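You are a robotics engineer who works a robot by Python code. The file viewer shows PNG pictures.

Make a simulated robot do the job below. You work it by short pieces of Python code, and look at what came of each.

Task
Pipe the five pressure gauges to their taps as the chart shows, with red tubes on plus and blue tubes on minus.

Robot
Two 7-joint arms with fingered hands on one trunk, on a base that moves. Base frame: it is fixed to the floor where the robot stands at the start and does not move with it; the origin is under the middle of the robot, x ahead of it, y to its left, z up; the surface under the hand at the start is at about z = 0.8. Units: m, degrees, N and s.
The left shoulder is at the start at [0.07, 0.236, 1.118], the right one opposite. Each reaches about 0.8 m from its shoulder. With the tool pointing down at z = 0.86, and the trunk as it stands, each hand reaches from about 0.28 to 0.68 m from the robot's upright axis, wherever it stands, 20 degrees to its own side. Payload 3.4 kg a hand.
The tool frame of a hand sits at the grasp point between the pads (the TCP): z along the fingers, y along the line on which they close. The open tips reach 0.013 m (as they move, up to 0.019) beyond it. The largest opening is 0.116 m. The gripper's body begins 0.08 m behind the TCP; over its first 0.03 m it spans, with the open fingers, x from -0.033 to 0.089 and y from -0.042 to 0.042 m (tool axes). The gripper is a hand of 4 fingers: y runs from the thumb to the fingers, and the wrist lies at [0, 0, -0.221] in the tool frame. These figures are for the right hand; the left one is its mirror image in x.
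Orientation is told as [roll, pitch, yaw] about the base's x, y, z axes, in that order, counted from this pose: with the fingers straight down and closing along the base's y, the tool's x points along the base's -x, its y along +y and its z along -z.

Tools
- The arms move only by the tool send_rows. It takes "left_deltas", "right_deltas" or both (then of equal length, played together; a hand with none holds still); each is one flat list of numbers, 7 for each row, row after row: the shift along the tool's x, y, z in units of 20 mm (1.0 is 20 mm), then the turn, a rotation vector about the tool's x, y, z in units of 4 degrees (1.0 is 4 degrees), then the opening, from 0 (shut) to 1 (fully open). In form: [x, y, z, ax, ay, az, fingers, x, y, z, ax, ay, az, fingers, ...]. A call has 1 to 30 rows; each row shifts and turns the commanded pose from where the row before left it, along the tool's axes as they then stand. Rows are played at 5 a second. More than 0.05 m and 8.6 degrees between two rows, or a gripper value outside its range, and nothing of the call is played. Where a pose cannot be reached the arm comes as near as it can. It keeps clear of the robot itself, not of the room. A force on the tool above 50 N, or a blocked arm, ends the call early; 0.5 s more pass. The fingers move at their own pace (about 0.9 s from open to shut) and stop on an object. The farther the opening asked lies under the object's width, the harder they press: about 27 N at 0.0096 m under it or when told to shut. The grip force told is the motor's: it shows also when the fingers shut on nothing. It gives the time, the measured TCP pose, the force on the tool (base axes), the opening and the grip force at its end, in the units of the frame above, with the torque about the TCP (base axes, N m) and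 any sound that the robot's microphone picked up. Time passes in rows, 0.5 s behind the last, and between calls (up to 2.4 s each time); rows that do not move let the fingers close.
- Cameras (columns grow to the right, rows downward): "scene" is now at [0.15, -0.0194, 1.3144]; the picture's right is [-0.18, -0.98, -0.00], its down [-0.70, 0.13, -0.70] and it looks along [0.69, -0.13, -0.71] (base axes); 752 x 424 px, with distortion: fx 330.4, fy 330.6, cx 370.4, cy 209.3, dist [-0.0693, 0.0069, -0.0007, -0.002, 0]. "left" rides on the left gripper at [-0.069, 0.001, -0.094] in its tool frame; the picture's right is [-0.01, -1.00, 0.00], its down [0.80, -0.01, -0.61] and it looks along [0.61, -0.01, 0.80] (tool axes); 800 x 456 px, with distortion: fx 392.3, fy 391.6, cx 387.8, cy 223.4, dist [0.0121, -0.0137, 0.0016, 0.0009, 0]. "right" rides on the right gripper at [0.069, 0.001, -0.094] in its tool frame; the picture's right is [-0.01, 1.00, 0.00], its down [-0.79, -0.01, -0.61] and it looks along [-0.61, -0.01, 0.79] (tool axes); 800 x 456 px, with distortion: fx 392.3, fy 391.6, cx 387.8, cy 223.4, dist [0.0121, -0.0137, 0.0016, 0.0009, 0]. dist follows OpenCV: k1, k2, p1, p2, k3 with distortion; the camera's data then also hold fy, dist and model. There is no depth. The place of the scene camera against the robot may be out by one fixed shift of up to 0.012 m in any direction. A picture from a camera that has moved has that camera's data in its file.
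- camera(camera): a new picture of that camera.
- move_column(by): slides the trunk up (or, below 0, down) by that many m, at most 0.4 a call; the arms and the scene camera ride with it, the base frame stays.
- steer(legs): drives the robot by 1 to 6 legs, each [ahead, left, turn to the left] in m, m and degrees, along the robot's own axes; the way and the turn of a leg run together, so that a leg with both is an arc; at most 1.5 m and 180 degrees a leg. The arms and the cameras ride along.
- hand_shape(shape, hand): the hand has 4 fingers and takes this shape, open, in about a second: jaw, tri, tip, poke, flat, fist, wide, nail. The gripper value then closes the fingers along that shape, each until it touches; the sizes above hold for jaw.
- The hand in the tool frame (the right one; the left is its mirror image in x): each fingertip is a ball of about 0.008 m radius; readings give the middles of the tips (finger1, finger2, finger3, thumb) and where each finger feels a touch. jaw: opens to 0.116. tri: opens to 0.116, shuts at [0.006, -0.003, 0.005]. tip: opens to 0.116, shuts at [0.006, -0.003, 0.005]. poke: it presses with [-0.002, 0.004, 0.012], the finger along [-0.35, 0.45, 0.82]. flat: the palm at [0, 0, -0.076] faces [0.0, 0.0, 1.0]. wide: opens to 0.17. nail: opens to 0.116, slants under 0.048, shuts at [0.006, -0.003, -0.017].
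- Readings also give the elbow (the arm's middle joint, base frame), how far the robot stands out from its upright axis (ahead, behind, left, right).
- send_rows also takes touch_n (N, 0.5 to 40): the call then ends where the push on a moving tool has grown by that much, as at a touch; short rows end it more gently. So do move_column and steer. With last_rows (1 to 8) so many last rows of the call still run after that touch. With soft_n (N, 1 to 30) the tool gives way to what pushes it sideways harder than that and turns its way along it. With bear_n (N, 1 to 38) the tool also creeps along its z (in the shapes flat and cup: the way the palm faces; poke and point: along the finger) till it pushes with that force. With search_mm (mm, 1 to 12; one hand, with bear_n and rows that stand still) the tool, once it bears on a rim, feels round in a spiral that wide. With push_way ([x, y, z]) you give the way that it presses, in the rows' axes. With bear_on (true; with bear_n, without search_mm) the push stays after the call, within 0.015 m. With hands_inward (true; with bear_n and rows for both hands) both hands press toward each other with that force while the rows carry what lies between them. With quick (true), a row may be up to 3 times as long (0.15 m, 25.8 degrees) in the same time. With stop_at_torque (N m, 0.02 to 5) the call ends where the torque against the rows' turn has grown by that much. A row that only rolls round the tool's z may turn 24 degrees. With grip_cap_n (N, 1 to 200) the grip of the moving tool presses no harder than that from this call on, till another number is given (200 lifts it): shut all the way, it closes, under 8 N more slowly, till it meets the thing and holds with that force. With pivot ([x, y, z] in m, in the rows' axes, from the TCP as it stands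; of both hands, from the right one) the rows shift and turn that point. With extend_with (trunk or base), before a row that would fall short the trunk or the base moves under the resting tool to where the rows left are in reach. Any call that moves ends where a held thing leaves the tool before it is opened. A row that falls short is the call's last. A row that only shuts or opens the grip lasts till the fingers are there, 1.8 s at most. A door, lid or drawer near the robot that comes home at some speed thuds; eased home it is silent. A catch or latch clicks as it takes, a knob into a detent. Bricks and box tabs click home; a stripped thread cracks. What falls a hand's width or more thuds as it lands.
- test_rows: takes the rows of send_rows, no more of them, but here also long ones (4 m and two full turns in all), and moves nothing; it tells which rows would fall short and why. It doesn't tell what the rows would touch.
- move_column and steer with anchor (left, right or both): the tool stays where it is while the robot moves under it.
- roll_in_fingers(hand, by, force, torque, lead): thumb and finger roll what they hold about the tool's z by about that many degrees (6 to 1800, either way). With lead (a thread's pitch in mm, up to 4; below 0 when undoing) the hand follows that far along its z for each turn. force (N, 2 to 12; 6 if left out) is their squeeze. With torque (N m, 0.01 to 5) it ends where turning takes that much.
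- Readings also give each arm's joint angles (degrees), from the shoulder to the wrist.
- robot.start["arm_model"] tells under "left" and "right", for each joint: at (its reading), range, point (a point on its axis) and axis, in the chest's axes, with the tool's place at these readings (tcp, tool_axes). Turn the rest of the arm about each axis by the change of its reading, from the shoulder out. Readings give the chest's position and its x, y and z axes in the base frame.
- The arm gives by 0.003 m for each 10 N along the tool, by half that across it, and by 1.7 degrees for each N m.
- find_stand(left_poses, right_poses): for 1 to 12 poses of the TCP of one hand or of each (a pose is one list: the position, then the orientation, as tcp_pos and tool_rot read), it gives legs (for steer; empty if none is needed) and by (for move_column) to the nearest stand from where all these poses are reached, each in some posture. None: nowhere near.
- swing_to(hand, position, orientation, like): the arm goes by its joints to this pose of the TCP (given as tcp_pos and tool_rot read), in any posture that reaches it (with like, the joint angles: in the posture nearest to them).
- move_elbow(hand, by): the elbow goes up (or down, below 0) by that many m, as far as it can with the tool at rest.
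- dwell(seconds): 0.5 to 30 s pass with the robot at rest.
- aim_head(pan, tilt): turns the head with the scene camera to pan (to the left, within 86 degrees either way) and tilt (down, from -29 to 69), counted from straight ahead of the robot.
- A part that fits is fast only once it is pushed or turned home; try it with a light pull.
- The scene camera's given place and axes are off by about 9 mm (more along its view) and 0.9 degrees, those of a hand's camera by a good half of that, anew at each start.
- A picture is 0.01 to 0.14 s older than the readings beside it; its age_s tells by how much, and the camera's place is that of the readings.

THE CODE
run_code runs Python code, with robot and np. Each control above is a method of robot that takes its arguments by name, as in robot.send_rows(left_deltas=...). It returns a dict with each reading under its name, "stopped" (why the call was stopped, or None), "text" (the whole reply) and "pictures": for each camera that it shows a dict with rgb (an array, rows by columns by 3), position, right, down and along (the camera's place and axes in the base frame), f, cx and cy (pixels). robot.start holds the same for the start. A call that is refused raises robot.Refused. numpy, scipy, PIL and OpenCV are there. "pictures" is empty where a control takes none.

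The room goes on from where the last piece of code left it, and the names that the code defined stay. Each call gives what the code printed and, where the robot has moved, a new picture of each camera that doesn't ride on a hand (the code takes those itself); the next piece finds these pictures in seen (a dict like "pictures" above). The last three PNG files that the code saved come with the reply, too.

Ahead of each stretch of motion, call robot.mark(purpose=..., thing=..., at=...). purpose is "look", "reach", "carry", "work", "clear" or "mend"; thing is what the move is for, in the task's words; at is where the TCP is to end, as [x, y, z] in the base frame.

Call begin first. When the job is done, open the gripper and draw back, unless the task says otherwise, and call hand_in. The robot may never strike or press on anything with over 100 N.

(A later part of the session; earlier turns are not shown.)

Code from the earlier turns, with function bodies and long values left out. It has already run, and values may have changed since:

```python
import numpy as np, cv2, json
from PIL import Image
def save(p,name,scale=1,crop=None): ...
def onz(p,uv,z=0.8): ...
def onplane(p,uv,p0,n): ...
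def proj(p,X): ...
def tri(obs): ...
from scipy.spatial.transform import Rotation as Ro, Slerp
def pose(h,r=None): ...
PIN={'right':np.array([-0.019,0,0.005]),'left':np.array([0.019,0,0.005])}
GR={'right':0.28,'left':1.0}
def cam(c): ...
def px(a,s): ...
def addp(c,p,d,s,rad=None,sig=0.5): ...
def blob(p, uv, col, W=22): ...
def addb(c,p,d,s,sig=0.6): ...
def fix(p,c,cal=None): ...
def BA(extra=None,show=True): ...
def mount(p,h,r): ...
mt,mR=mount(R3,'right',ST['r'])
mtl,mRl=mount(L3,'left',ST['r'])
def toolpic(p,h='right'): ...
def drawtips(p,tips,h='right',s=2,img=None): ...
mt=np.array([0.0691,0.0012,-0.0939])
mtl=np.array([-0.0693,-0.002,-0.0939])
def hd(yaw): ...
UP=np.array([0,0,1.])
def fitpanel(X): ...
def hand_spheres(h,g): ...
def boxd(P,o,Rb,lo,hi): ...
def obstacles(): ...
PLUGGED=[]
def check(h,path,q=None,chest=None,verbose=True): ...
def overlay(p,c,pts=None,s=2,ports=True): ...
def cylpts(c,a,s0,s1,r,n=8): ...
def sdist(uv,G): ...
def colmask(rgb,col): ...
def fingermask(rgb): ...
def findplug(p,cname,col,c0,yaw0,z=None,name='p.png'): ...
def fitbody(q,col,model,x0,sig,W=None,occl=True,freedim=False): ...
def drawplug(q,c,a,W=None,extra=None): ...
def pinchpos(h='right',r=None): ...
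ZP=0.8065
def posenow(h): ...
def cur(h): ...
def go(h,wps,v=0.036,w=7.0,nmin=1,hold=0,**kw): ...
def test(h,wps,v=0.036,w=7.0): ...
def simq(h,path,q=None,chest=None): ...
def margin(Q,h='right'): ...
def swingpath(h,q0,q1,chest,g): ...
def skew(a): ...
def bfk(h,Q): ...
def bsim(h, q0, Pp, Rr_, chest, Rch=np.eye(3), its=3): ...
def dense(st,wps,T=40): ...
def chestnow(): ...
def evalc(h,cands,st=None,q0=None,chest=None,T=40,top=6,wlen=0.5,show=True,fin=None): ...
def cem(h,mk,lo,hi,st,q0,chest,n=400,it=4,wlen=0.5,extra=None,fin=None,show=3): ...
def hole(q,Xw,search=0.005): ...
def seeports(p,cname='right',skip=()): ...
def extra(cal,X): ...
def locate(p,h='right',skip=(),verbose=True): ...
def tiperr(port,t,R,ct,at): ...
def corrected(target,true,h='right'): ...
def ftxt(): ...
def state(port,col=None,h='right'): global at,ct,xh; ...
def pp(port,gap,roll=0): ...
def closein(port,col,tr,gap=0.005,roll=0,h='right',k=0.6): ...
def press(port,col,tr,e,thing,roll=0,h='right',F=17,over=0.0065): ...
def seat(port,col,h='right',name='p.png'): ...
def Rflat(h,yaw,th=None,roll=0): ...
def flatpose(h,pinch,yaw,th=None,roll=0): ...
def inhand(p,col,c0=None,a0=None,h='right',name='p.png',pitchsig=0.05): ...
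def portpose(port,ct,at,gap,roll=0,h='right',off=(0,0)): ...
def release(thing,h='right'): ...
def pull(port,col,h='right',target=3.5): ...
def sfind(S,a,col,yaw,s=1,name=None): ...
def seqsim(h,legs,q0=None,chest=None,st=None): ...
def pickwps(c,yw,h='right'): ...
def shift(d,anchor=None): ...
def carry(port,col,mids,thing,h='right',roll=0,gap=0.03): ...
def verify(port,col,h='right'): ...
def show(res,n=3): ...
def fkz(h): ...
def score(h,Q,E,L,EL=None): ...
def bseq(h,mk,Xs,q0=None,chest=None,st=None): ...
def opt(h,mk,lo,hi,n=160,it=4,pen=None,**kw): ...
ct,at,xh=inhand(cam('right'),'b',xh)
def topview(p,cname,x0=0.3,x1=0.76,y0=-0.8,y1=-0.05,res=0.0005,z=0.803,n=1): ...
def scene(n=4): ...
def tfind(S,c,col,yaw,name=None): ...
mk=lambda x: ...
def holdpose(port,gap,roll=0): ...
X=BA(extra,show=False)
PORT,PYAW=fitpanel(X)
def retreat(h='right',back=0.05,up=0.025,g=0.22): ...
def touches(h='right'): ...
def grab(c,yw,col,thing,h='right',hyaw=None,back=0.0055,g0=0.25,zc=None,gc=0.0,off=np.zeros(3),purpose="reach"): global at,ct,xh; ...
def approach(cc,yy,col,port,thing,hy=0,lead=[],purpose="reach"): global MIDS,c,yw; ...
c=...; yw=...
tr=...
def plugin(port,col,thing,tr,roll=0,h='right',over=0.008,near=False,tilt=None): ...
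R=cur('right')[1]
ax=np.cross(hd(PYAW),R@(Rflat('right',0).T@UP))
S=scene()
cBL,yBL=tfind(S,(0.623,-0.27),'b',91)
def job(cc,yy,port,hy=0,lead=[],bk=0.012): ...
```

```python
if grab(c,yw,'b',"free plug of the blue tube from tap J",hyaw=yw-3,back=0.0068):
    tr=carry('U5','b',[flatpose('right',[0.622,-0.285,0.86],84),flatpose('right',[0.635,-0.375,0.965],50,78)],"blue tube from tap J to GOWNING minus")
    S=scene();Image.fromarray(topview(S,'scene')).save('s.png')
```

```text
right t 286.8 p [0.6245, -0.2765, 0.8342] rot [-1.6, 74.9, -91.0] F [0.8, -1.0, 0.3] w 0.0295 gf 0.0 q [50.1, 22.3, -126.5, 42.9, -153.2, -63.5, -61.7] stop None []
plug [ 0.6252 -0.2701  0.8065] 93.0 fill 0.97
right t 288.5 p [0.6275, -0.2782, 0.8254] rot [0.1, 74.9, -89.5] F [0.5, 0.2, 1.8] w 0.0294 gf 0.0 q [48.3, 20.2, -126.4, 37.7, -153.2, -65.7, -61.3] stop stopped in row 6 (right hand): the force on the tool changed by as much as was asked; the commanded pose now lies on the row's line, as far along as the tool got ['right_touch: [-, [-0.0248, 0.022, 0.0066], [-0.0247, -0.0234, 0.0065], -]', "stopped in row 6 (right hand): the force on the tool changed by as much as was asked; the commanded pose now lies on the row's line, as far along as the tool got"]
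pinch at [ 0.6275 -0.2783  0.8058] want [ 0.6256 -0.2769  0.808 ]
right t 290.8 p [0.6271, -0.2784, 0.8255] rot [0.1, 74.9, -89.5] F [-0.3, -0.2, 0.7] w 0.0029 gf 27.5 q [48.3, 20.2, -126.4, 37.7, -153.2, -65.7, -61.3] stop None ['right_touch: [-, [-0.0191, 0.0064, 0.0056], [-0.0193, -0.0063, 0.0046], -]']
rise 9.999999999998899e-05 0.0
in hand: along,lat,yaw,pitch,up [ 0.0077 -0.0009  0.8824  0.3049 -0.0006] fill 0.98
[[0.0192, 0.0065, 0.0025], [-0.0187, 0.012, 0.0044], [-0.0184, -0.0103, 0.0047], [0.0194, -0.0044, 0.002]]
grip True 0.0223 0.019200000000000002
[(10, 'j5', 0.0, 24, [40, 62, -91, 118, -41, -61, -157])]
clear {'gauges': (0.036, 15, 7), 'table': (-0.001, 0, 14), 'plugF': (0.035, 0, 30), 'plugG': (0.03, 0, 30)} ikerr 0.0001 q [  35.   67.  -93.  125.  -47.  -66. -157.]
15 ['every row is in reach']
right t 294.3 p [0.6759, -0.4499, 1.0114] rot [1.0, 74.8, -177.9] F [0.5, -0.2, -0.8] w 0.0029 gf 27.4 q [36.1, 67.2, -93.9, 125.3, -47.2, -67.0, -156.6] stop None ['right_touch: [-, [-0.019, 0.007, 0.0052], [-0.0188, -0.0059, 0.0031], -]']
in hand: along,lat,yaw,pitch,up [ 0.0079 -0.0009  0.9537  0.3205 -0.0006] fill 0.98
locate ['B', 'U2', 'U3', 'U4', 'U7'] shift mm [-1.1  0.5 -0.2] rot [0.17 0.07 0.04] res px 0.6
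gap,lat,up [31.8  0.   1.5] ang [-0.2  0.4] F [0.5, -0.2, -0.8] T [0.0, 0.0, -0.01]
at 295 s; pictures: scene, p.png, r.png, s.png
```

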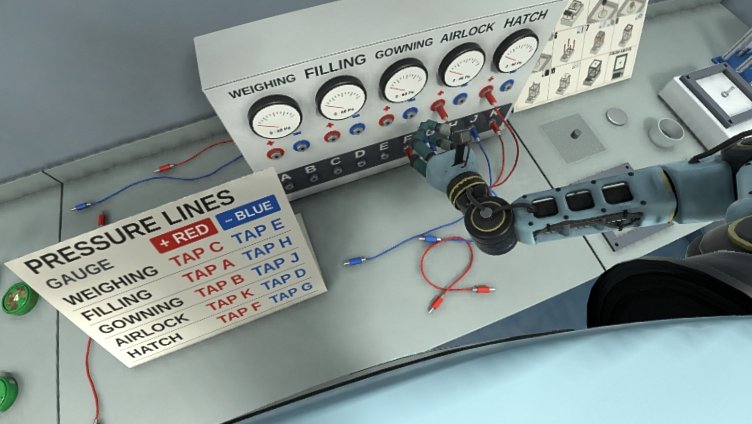

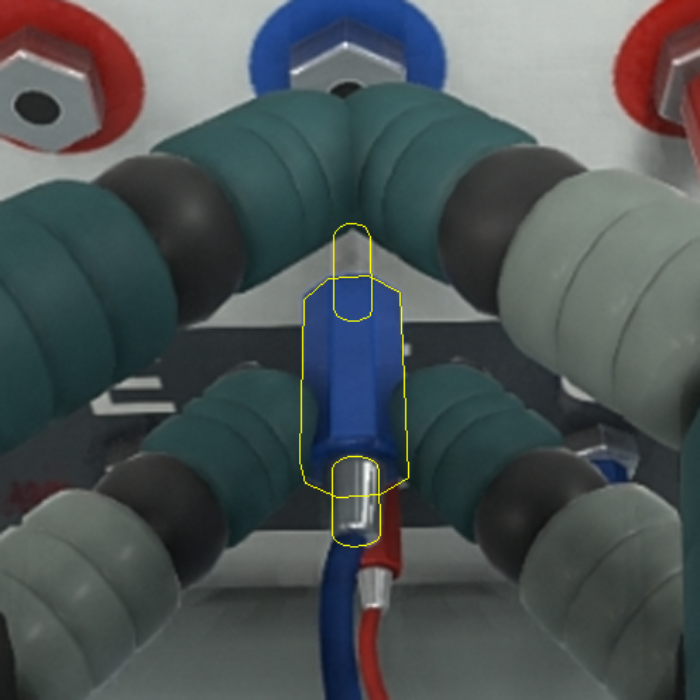

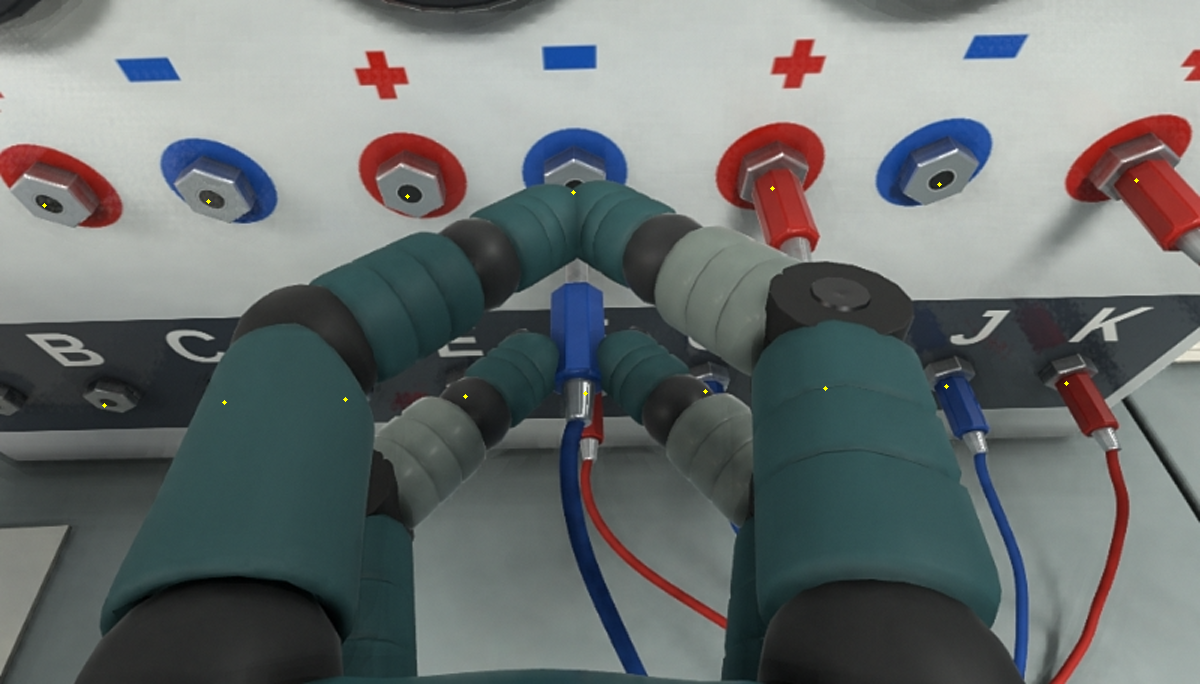

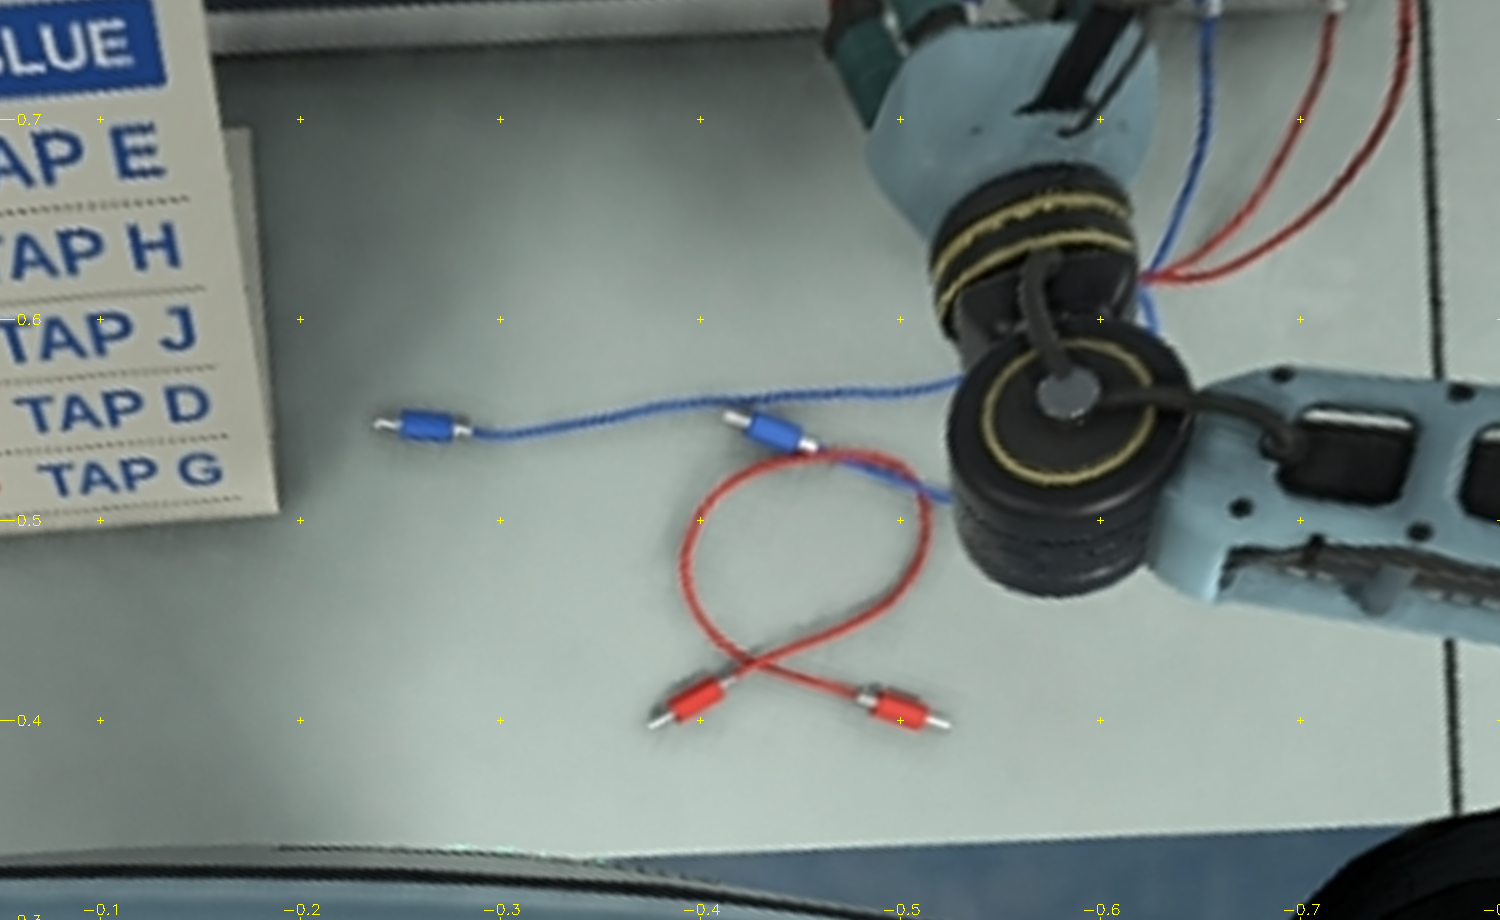

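```python
ok=plugin('U5','b',"blue tube from tap J into GOWNING minus",tr)
print(ok,PLUGGED)
```

```text
right t 295.7 p [0.7006, -0.4477, 1.01] rot [0.7, 74.9, -178.1] F [0.1, 0.8, -0.9] w 0.0029 gf 26.6 q [38.0, 64.8, -92.1, 121.6, -44.2, -64.4, -157.4] stop None ['right_touch: [-, [-0.0195, 0.0066, 0.0039], [-0.0195, -0.0059, 0.0038], -]']
in hand: along,lat,yaw,pitch,up [ 0.0079 -0.0008  0.6516  0.3363 -0.0006] fill 0.98
locate ['B', 'U3', 'U7'] shift mm [-0.7  0.7 -0.1] rot [ 0.12  0.05 -0.06] res px 0.6
gap,lat,up [6.1 1.2 0.5] ang [-0.4  0.4] F [0.1, 0.8, -0.9] T [0.01, -0.02, 0.02]
right t 298.2 p [0.722, -0.4483, 1.0094] rot [0.3, 74.3, -178.3] F [-14.4, -0.6, -1.4] w 0.0029 gf 26.7 q [40.0, 62.8, -90.5, 118.1, -40.5, -61.3, -158.6] stop None ['right_touch: [-, [-0.0191, 0.0071, 0.0041], [-0.0189, -0.0066, 0.0039], -]']
['heard: snap']
body to nut mm -0.1 fill 0.97 F [-14.4, -0.6, -1.4] T [0.01, 0.32, -0.01]
right t 299.7 p [0.7196, -0.4474, 1.0089] rot [0.8, 75.0, -178.1] F [4.0, -1.4, -0.4] w 0.003 gf 26.7 q [39.2, 63.2, -90.7, 118.9, -42.4, -62.4, -157.9] stop None ['right_touch: [-, [-0.0188, 0.0073, 0.0048], [-0.0189, -0.0054, 0.0038], -]']
[]
body to nut mm 0.0 fill 0.97 F [4.0, -1.4, -0.4] T [-0.05, -0.04, -0.01]
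OK U5
True ['K', 'J', 'H', 'F', 'G', 'U8', 'U6', 'U5']
at 300 s; pictures: scene, p.png
```

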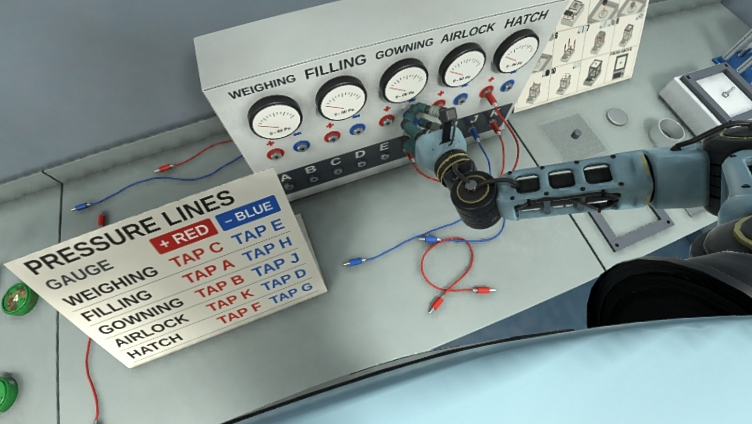

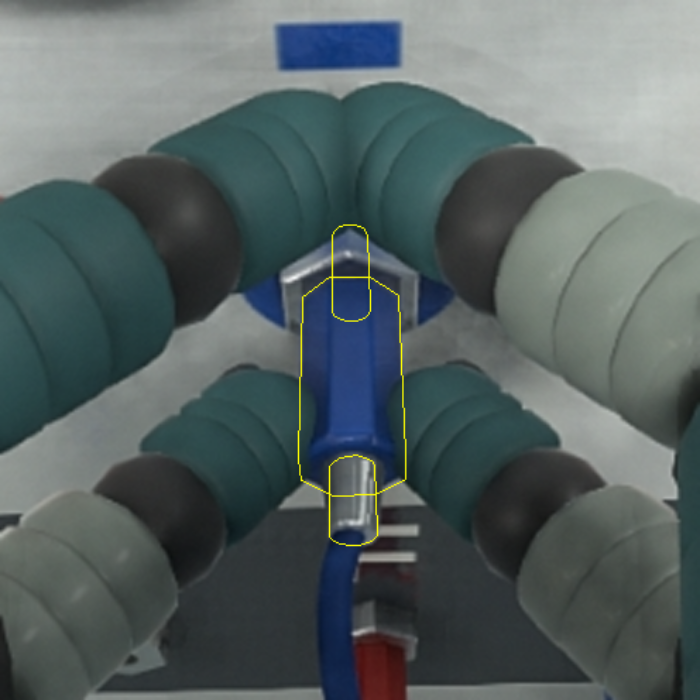

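```python
import inspect
PA=cam('right')
release("blue tube in GOWNING minus")
wp=retreat(back=0.06,up=0.03)
go('right',wp)
PB=cam('right');save(PB,'r.png',1.5)
S=scene(4);Image.fromarray(topview(S,'scene',0.3,0.8,-0.75,-0.1)).save('t.png')
L=cam('left');save(L,'l.png',1.5)
```

```text
right t 300.8 p [0.7195, -0.4473, 1.0096] rot [0.7, 74.9, -178.1] F [-0.5, 0.4, -0.6] w 0.026 gf 0.0 q [39.1, 63.1, -90.8, 118.9, -42.3, -62.4, -158.0] stop None []
right t 302.7 p [0.656, -0.4462, 1.0393] rot [0.6, 74.8, -178.1] F [0.2, 0.1, 0.1] w 0.0305 gf 0.0 q [35.0, 71.4, -92.8, 133.4, -46.3, -69.3, -160.0] stop None []
at 303 s; pictures: scene, r.png, t.png, l.png
```

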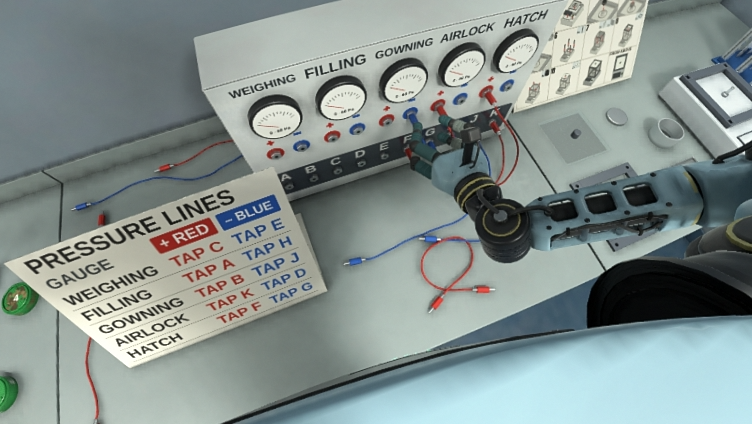

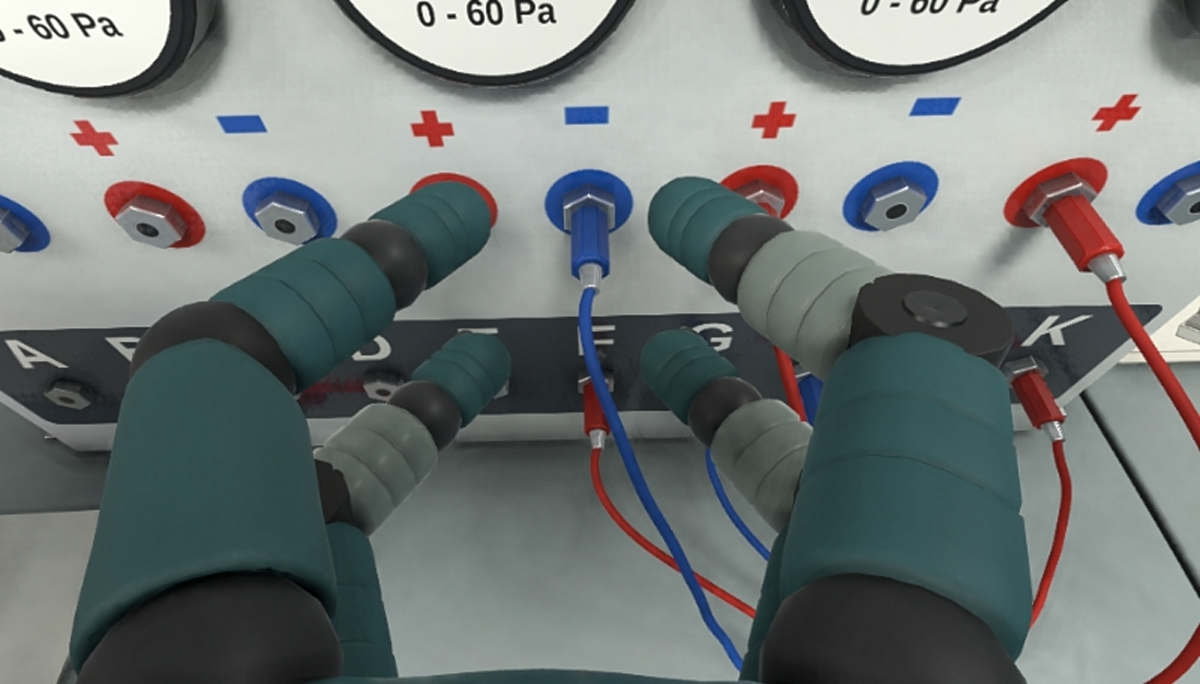

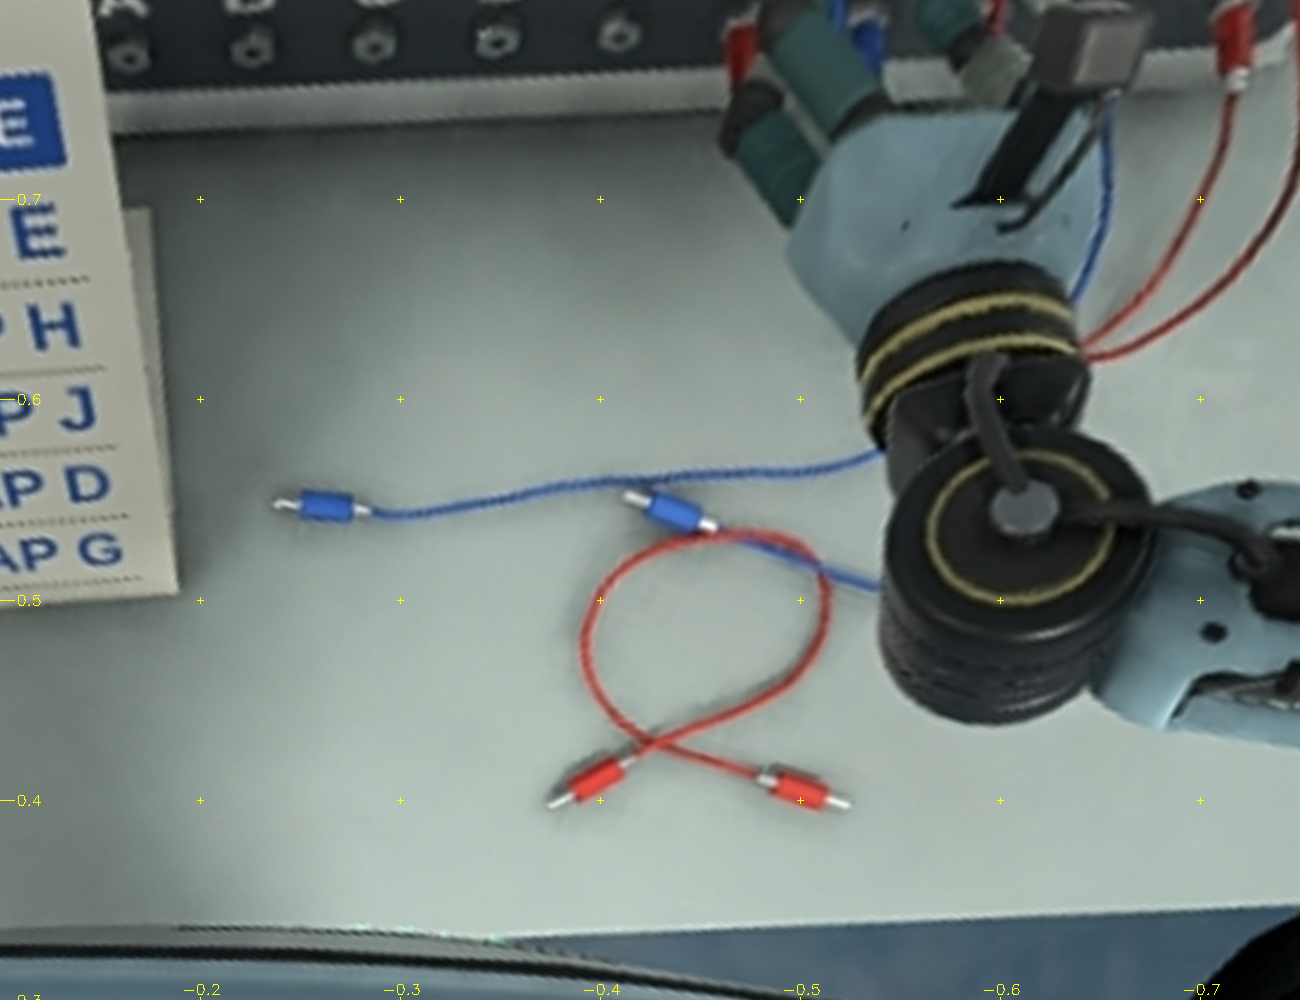

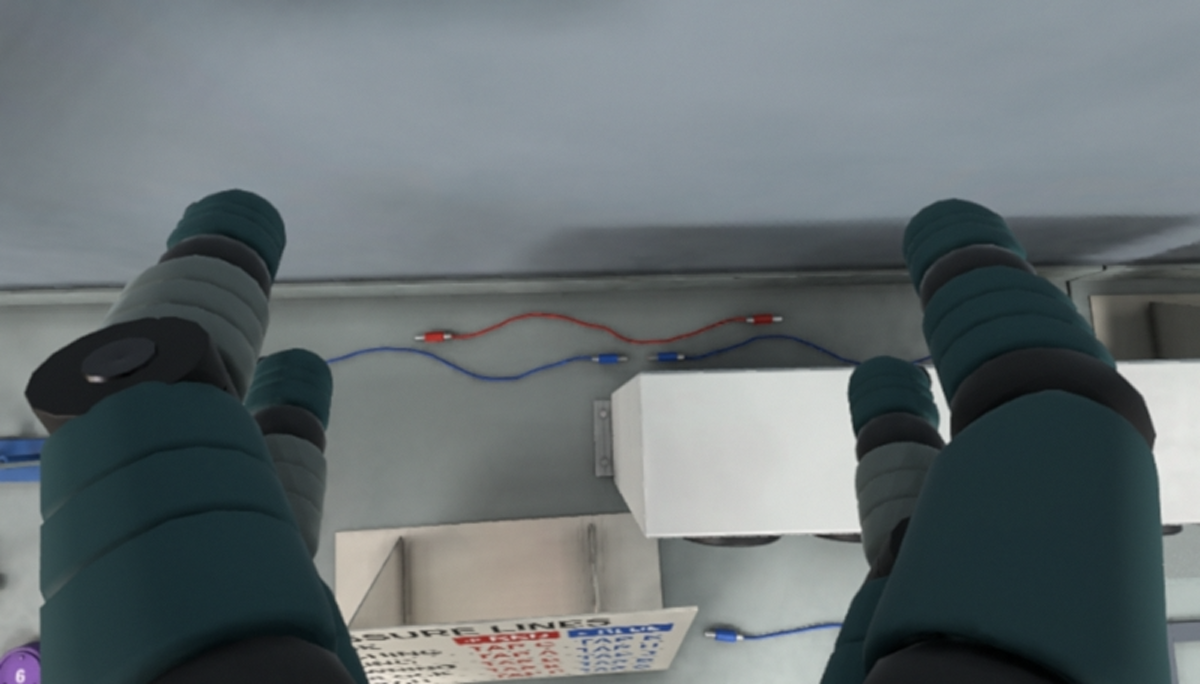

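```python
Ls=[cam('left') for i in range(4)];L=dict(Ls[-1]);L['rgb']=np.mean([p['rgb'] for p in Ls],0).round().astype(np.uint8);LREAR=L
q=fix(L,'left')
for nm,a,col,y in [('iL',(433,337),'r',90),('iR',(763,319),'r',-90),('hR',(607,358),'b',-90),('jL',(668,357),'b',90),('c',(727,635),'b',90)]:
    print(nm,end=' ');findplug(L,'left',col,onz(q,px(a,1.5),ZP),y,name=None)
for nm,a,z in [('panel bot back left',(612,393),0.8),('panel bot front left',(612,484),0.8),('top back left',(641,374),1.167),('top front left',(646,536),1.167),('chart TR',(697,607),1.062),('base back R',(657,513),0.802),('base back L',(335,532),0.802),('upstand foot',(600,292),0.8),('flange',(594,402),0.802),('flange',(596,477),0.802)]:
    print(nm,onz(q,px(a,1.5),z))
print(q['position'],{k:X[k] for k in ['cBR','cTR','cBack','pBL','pTL','pTLb']})
Image.fromarray(topview(L,'left',0.62,1.02,-0.45,0.2)).save('t.png')
save(L,'l.png',4,(330,160,620,440))
```

```text
iL plug [0.922  0.126  0.8065] 95.2 fill 0.98
iR plug [ 0.9539 -0.3211  0.8065] -85.9 fill 0.94
hR plug [ 0.8959 -0.1101  0.8065] -87.9 fill 0.96
jL plug [ 0.8996 -0.1907  0.8065] 92.3 fill 0.95
c plug [ 0.5435 -0.2635  0.8065] 85.7 fill 0.89
panel bot back left [ 0.8491 -0.1173  0.8   ]
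panel bot front left [ 0.7282 -0.1183  0.8   ]
top back left [ 0.8507 -0.118   1.167 ]
top front left [ 0.7346 -0.1218  1.167 ]
chart TR [ 0.6549 -0.1784  1.062 ]
base back R [ 0.6921 -0.1779  0.802 ]
base back L [0.6618 0.2447 0.802 ]
upstand foot [ 0.9891 -0.0993  0.8   ]
flange [ 0.8365 -0.0929  0.802 ]
flange [ 0.7372 -0.0968  0.802 ]
[ 0.8211 -0.072   1.6047] {'cBR': array([ 0.5054, -0.189 ,  0.8012]), 'cTR': array([ 0.659 , -0.1786,  1.0617]), 'cBack': array([ 0.6974, -0.1744,  0.8017]), 'pBL': array([ 0.7353, -0.1211,  0.8011]), 'pTL': array([ 0.7373, -0.1218,  1.1672]), 'pTLb': array([ 0.8536, -0.117 ,  1.166 ])}
at 303 s; pictures: t.png, l.png
```

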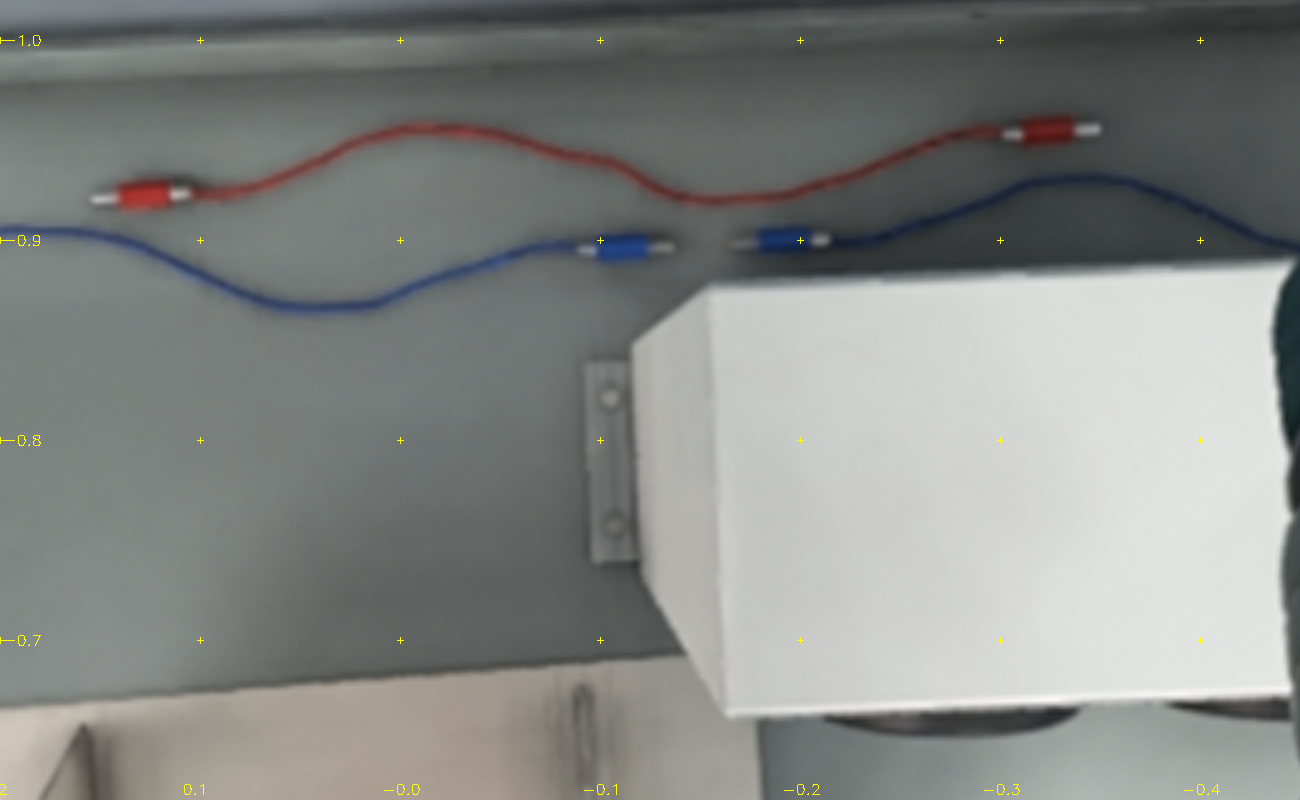

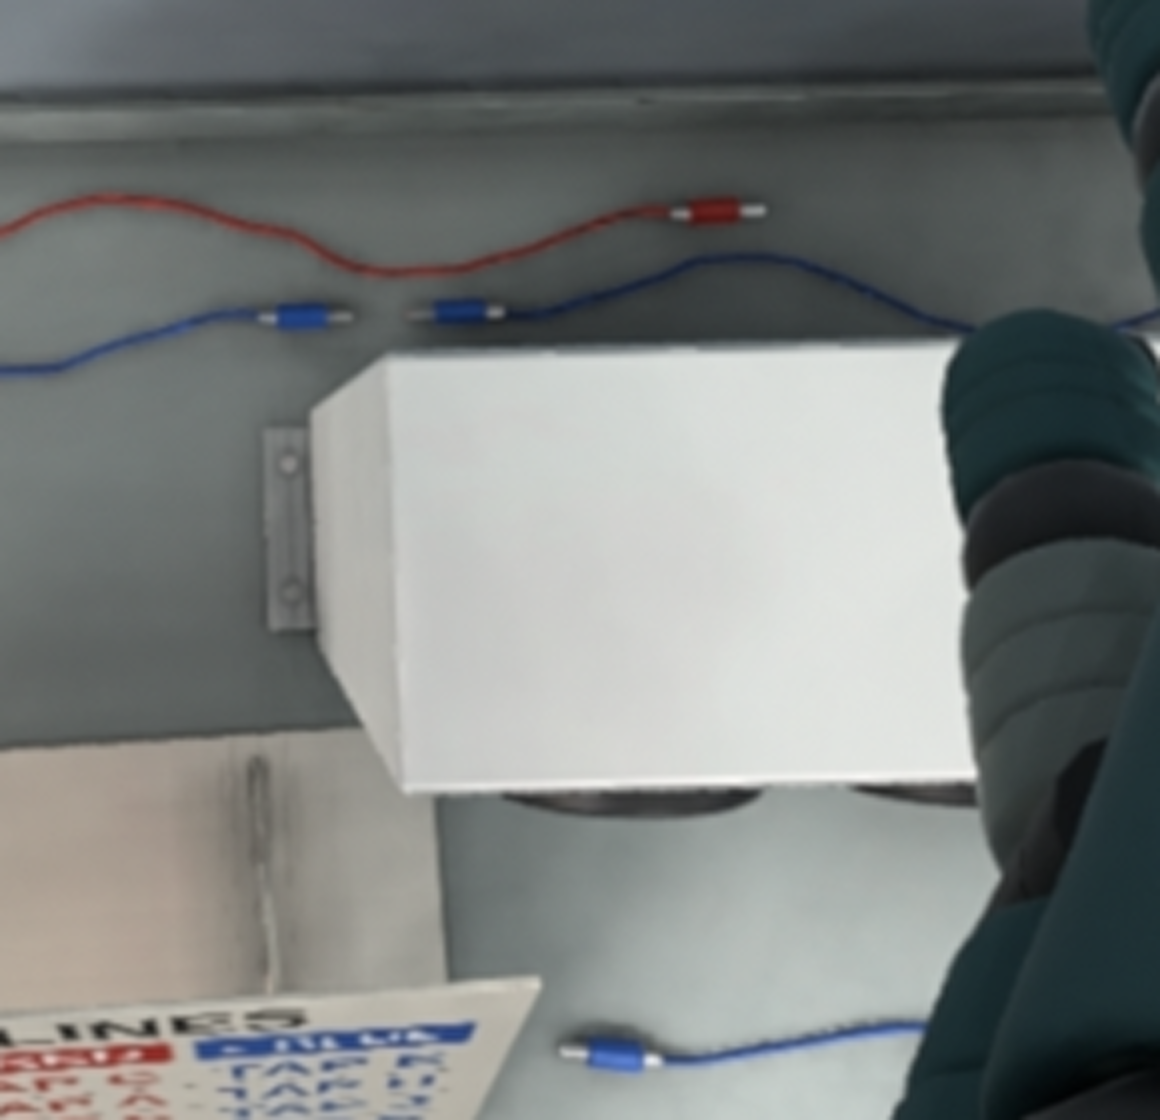

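```python
def drawhand(S,h='right',cname='scene',sc=4,box=None,spheres=None):
    q=fix(S,cname);t,R=pose(h);Sp=hand_spheres(h,GR[h]) if spheres is None else spheres;P=t+Sp[:,:3]@R.T;U=proj(q,P)
    im=cv2.resize(S['rgb'],None,fx=sc,fy=sc,interpolation=cv2.INTER_CUBIC)
    for p,u,r in zip(P,U,Sp[:,3]):
        v=p-q['position'];d=np.linalg.norm(v);v/=d;a=np.cross(v,UP+[0.01,0,0]);a/=np.linalg.norm(a);b=np.cross(v,a);th=np.linspace(0,2*np.pi,30)
        C=proj(q,p+r*(np.outer(np.cos(th),a)+np.outer(np.sin(th),b)))
        cv2.polylines(im,[((C+0.5)*sc-0.5).round().astype(np.int32)],True,(255,255,0),1)
    if box is None:
        lo=(U.min(0)-45).clip(0);hi=U.max(0)+45;box=(int(lo[0]),int(lo[1]),int(hi[0]),int(hi[1]))
    return im[box[1]*sc:box[3]*sc,box[0]*sc:box[2]*sc]
S=scene(6);Image.fromarray(drawhand(S,sc=6)).save('t.png')
# how proud are the nuts? triangulate printed signs from the two hand pictures
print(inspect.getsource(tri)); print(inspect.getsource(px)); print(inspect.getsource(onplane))
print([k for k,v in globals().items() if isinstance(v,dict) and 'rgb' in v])
```

```text
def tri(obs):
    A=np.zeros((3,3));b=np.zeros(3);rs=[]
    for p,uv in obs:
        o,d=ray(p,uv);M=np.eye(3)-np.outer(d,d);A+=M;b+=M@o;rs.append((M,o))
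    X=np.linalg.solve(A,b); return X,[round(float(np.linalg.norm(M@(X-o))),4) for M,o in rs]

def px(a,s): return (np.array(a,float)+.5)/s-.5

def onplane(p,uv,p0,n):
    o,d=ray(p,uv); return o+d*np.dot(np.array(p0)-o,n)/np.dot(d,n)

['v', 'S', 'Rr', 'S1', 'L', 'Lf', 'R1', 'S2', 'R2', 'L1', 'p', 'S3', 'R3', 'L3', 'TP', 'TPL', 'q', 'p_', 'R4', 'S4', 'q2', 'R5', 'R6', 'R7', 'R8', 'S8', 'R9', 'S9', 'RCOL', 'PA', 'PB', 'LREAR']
at 303 s; pictures: t.png
```

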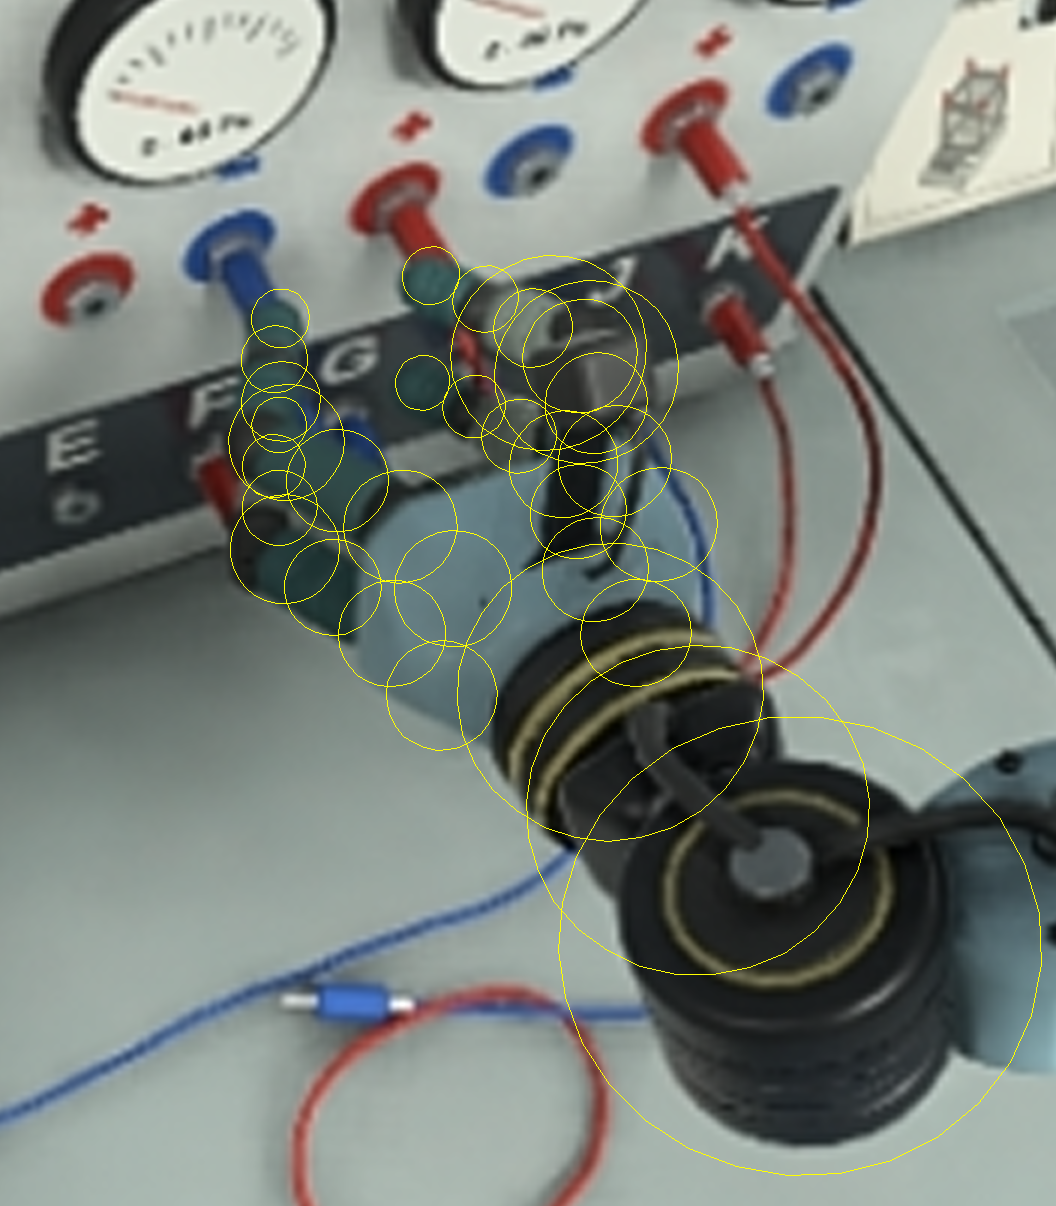

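```python
def truecam(p,h='right',skip=()):
    tr=locate(p,h,skip=skip);t0_,Rm=(mt,mR) if h=='right' else (mtl,mRl)
    q=dict(p);q['position']=tr[0]+tr[1]@t0_;q['right'],q['down'],q['along']=(tr[1]@Rm).T;return fix(q,h)
q=truecam(PB);n=hd(PYAW);u=hd(PYAW+90)
for d in (0.002,0.004,0.006,0.008):
    P=[onplane(q,px(a,1.5),PORT['A']+n*d,n) for a in [(95,137),(242,124),(432,128),(587,115),(773,119),(935,106),(1116,112)]]
    print(d,[round(float((p-PORT['U%d'%(i+2)])@u*1000),1) for i,p in enumerate(P)],[round(float(p[2]),4) for p in P])
    P=[onplane(q,px(a,1.5),PORT['A']+n*d,n) for a in [(153,213),(289,209),(892,196)]]
    print('  rings',[((p-PORT[k])@np.stack([u,UP],1)*1000).round(1) for k,p in zip(['U2','U3','U7'],P)])
save(PB,'r.png',5,(40,90,240,290))
```

```text
locate ['A', 'D', 'U2', 'U3', 'U7'] shift mm [-1.2  0.9 -0.5] rot [ 0.14  0.08 -0.03] res px 0.45
0.002 [-5.0, -2.9, -1.0, 0.5, 2.7, 3.9, 5.9] [1.0272, 1.0303, 1.0273, 1.0306, 1.0277, 1.0309, 1.0278]
  rings [array([-4.7,  5.7]), array([-3.4,  6. ]), array([2.9, 5.7])]
0.004 [-3.1, -1.6, -0.4, 0.5, 1.9, 2.6, 3.9] [1.0259, 1.029, 1.026, 1.0293, 1.0264, 1.0296, 1.0265]
  rings [array([-2.9,  4. ]), array([-2.1,  4.3]), array([1.5, 4. ])]
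0.006 [-1.2, -0.4, 0.1, 0.5, 1.2, 1.3, 1.8] [1.0246, 1.0277, 1.0247, 1.028, 1.0251, 1.0284, 1.0252]
  rings [array([-1. ,  2.3]), array([-0.8,  2.6]), array([0.2, 2.3])]
0.008 [0.6, 0.9, 0.7, 0.4, 0.4, -0.1, -0.2] [1.0233, 1.0265, 1.0234, 1.0268, 1.0237, 1.0271, 1.0239]
  rings [array([0.8, 0.6]), array([0.4, 0.9]), array([-1.2,  0.6])]
at 303 s; pictures: r.png
```

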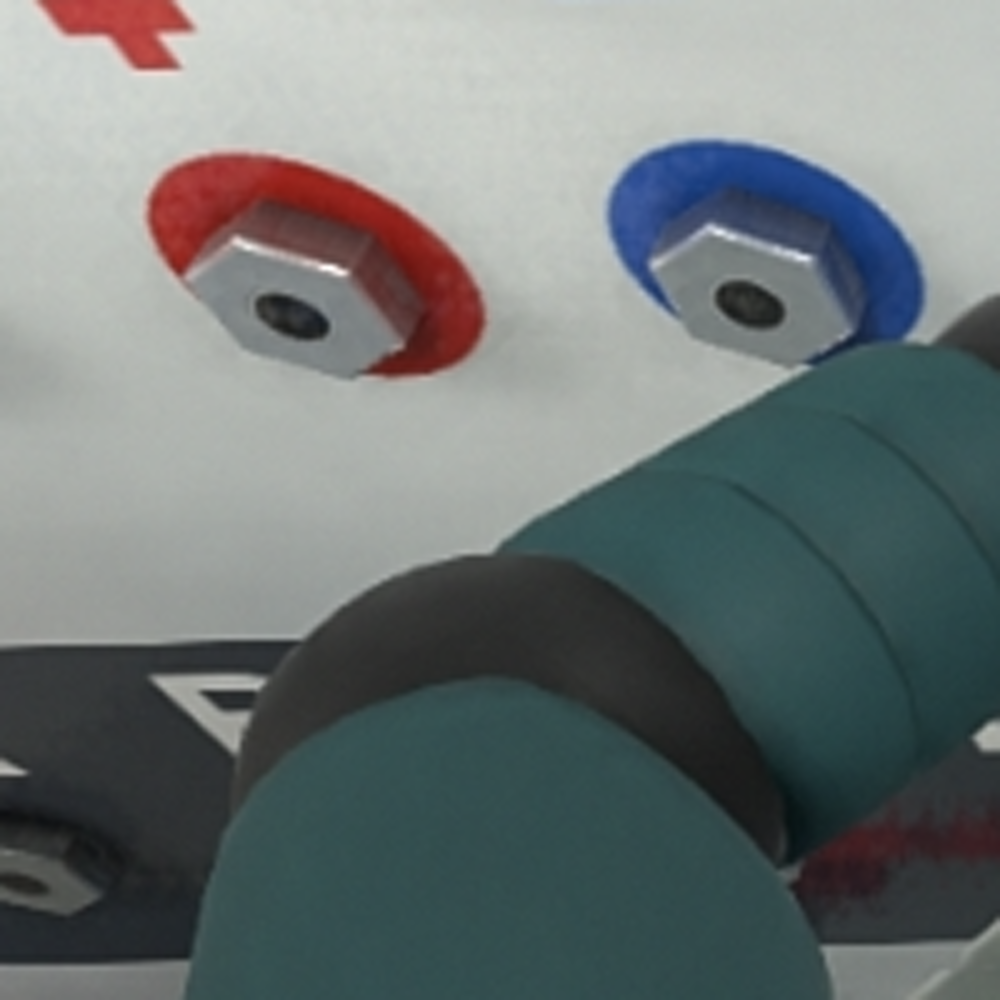

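```python
ims=[robot.start['pictures']['scene']['rgb']]+[globals()[k]['rgb'] for k in ['S1','S2','S3','S4','S8']]
M=np.vstack([np.hstack(ims[i:i+2]) for i in (0,2,4)]);Image.fromarray(M).save('t.png')
```

```text
at 303 s; pictures: t.png
```

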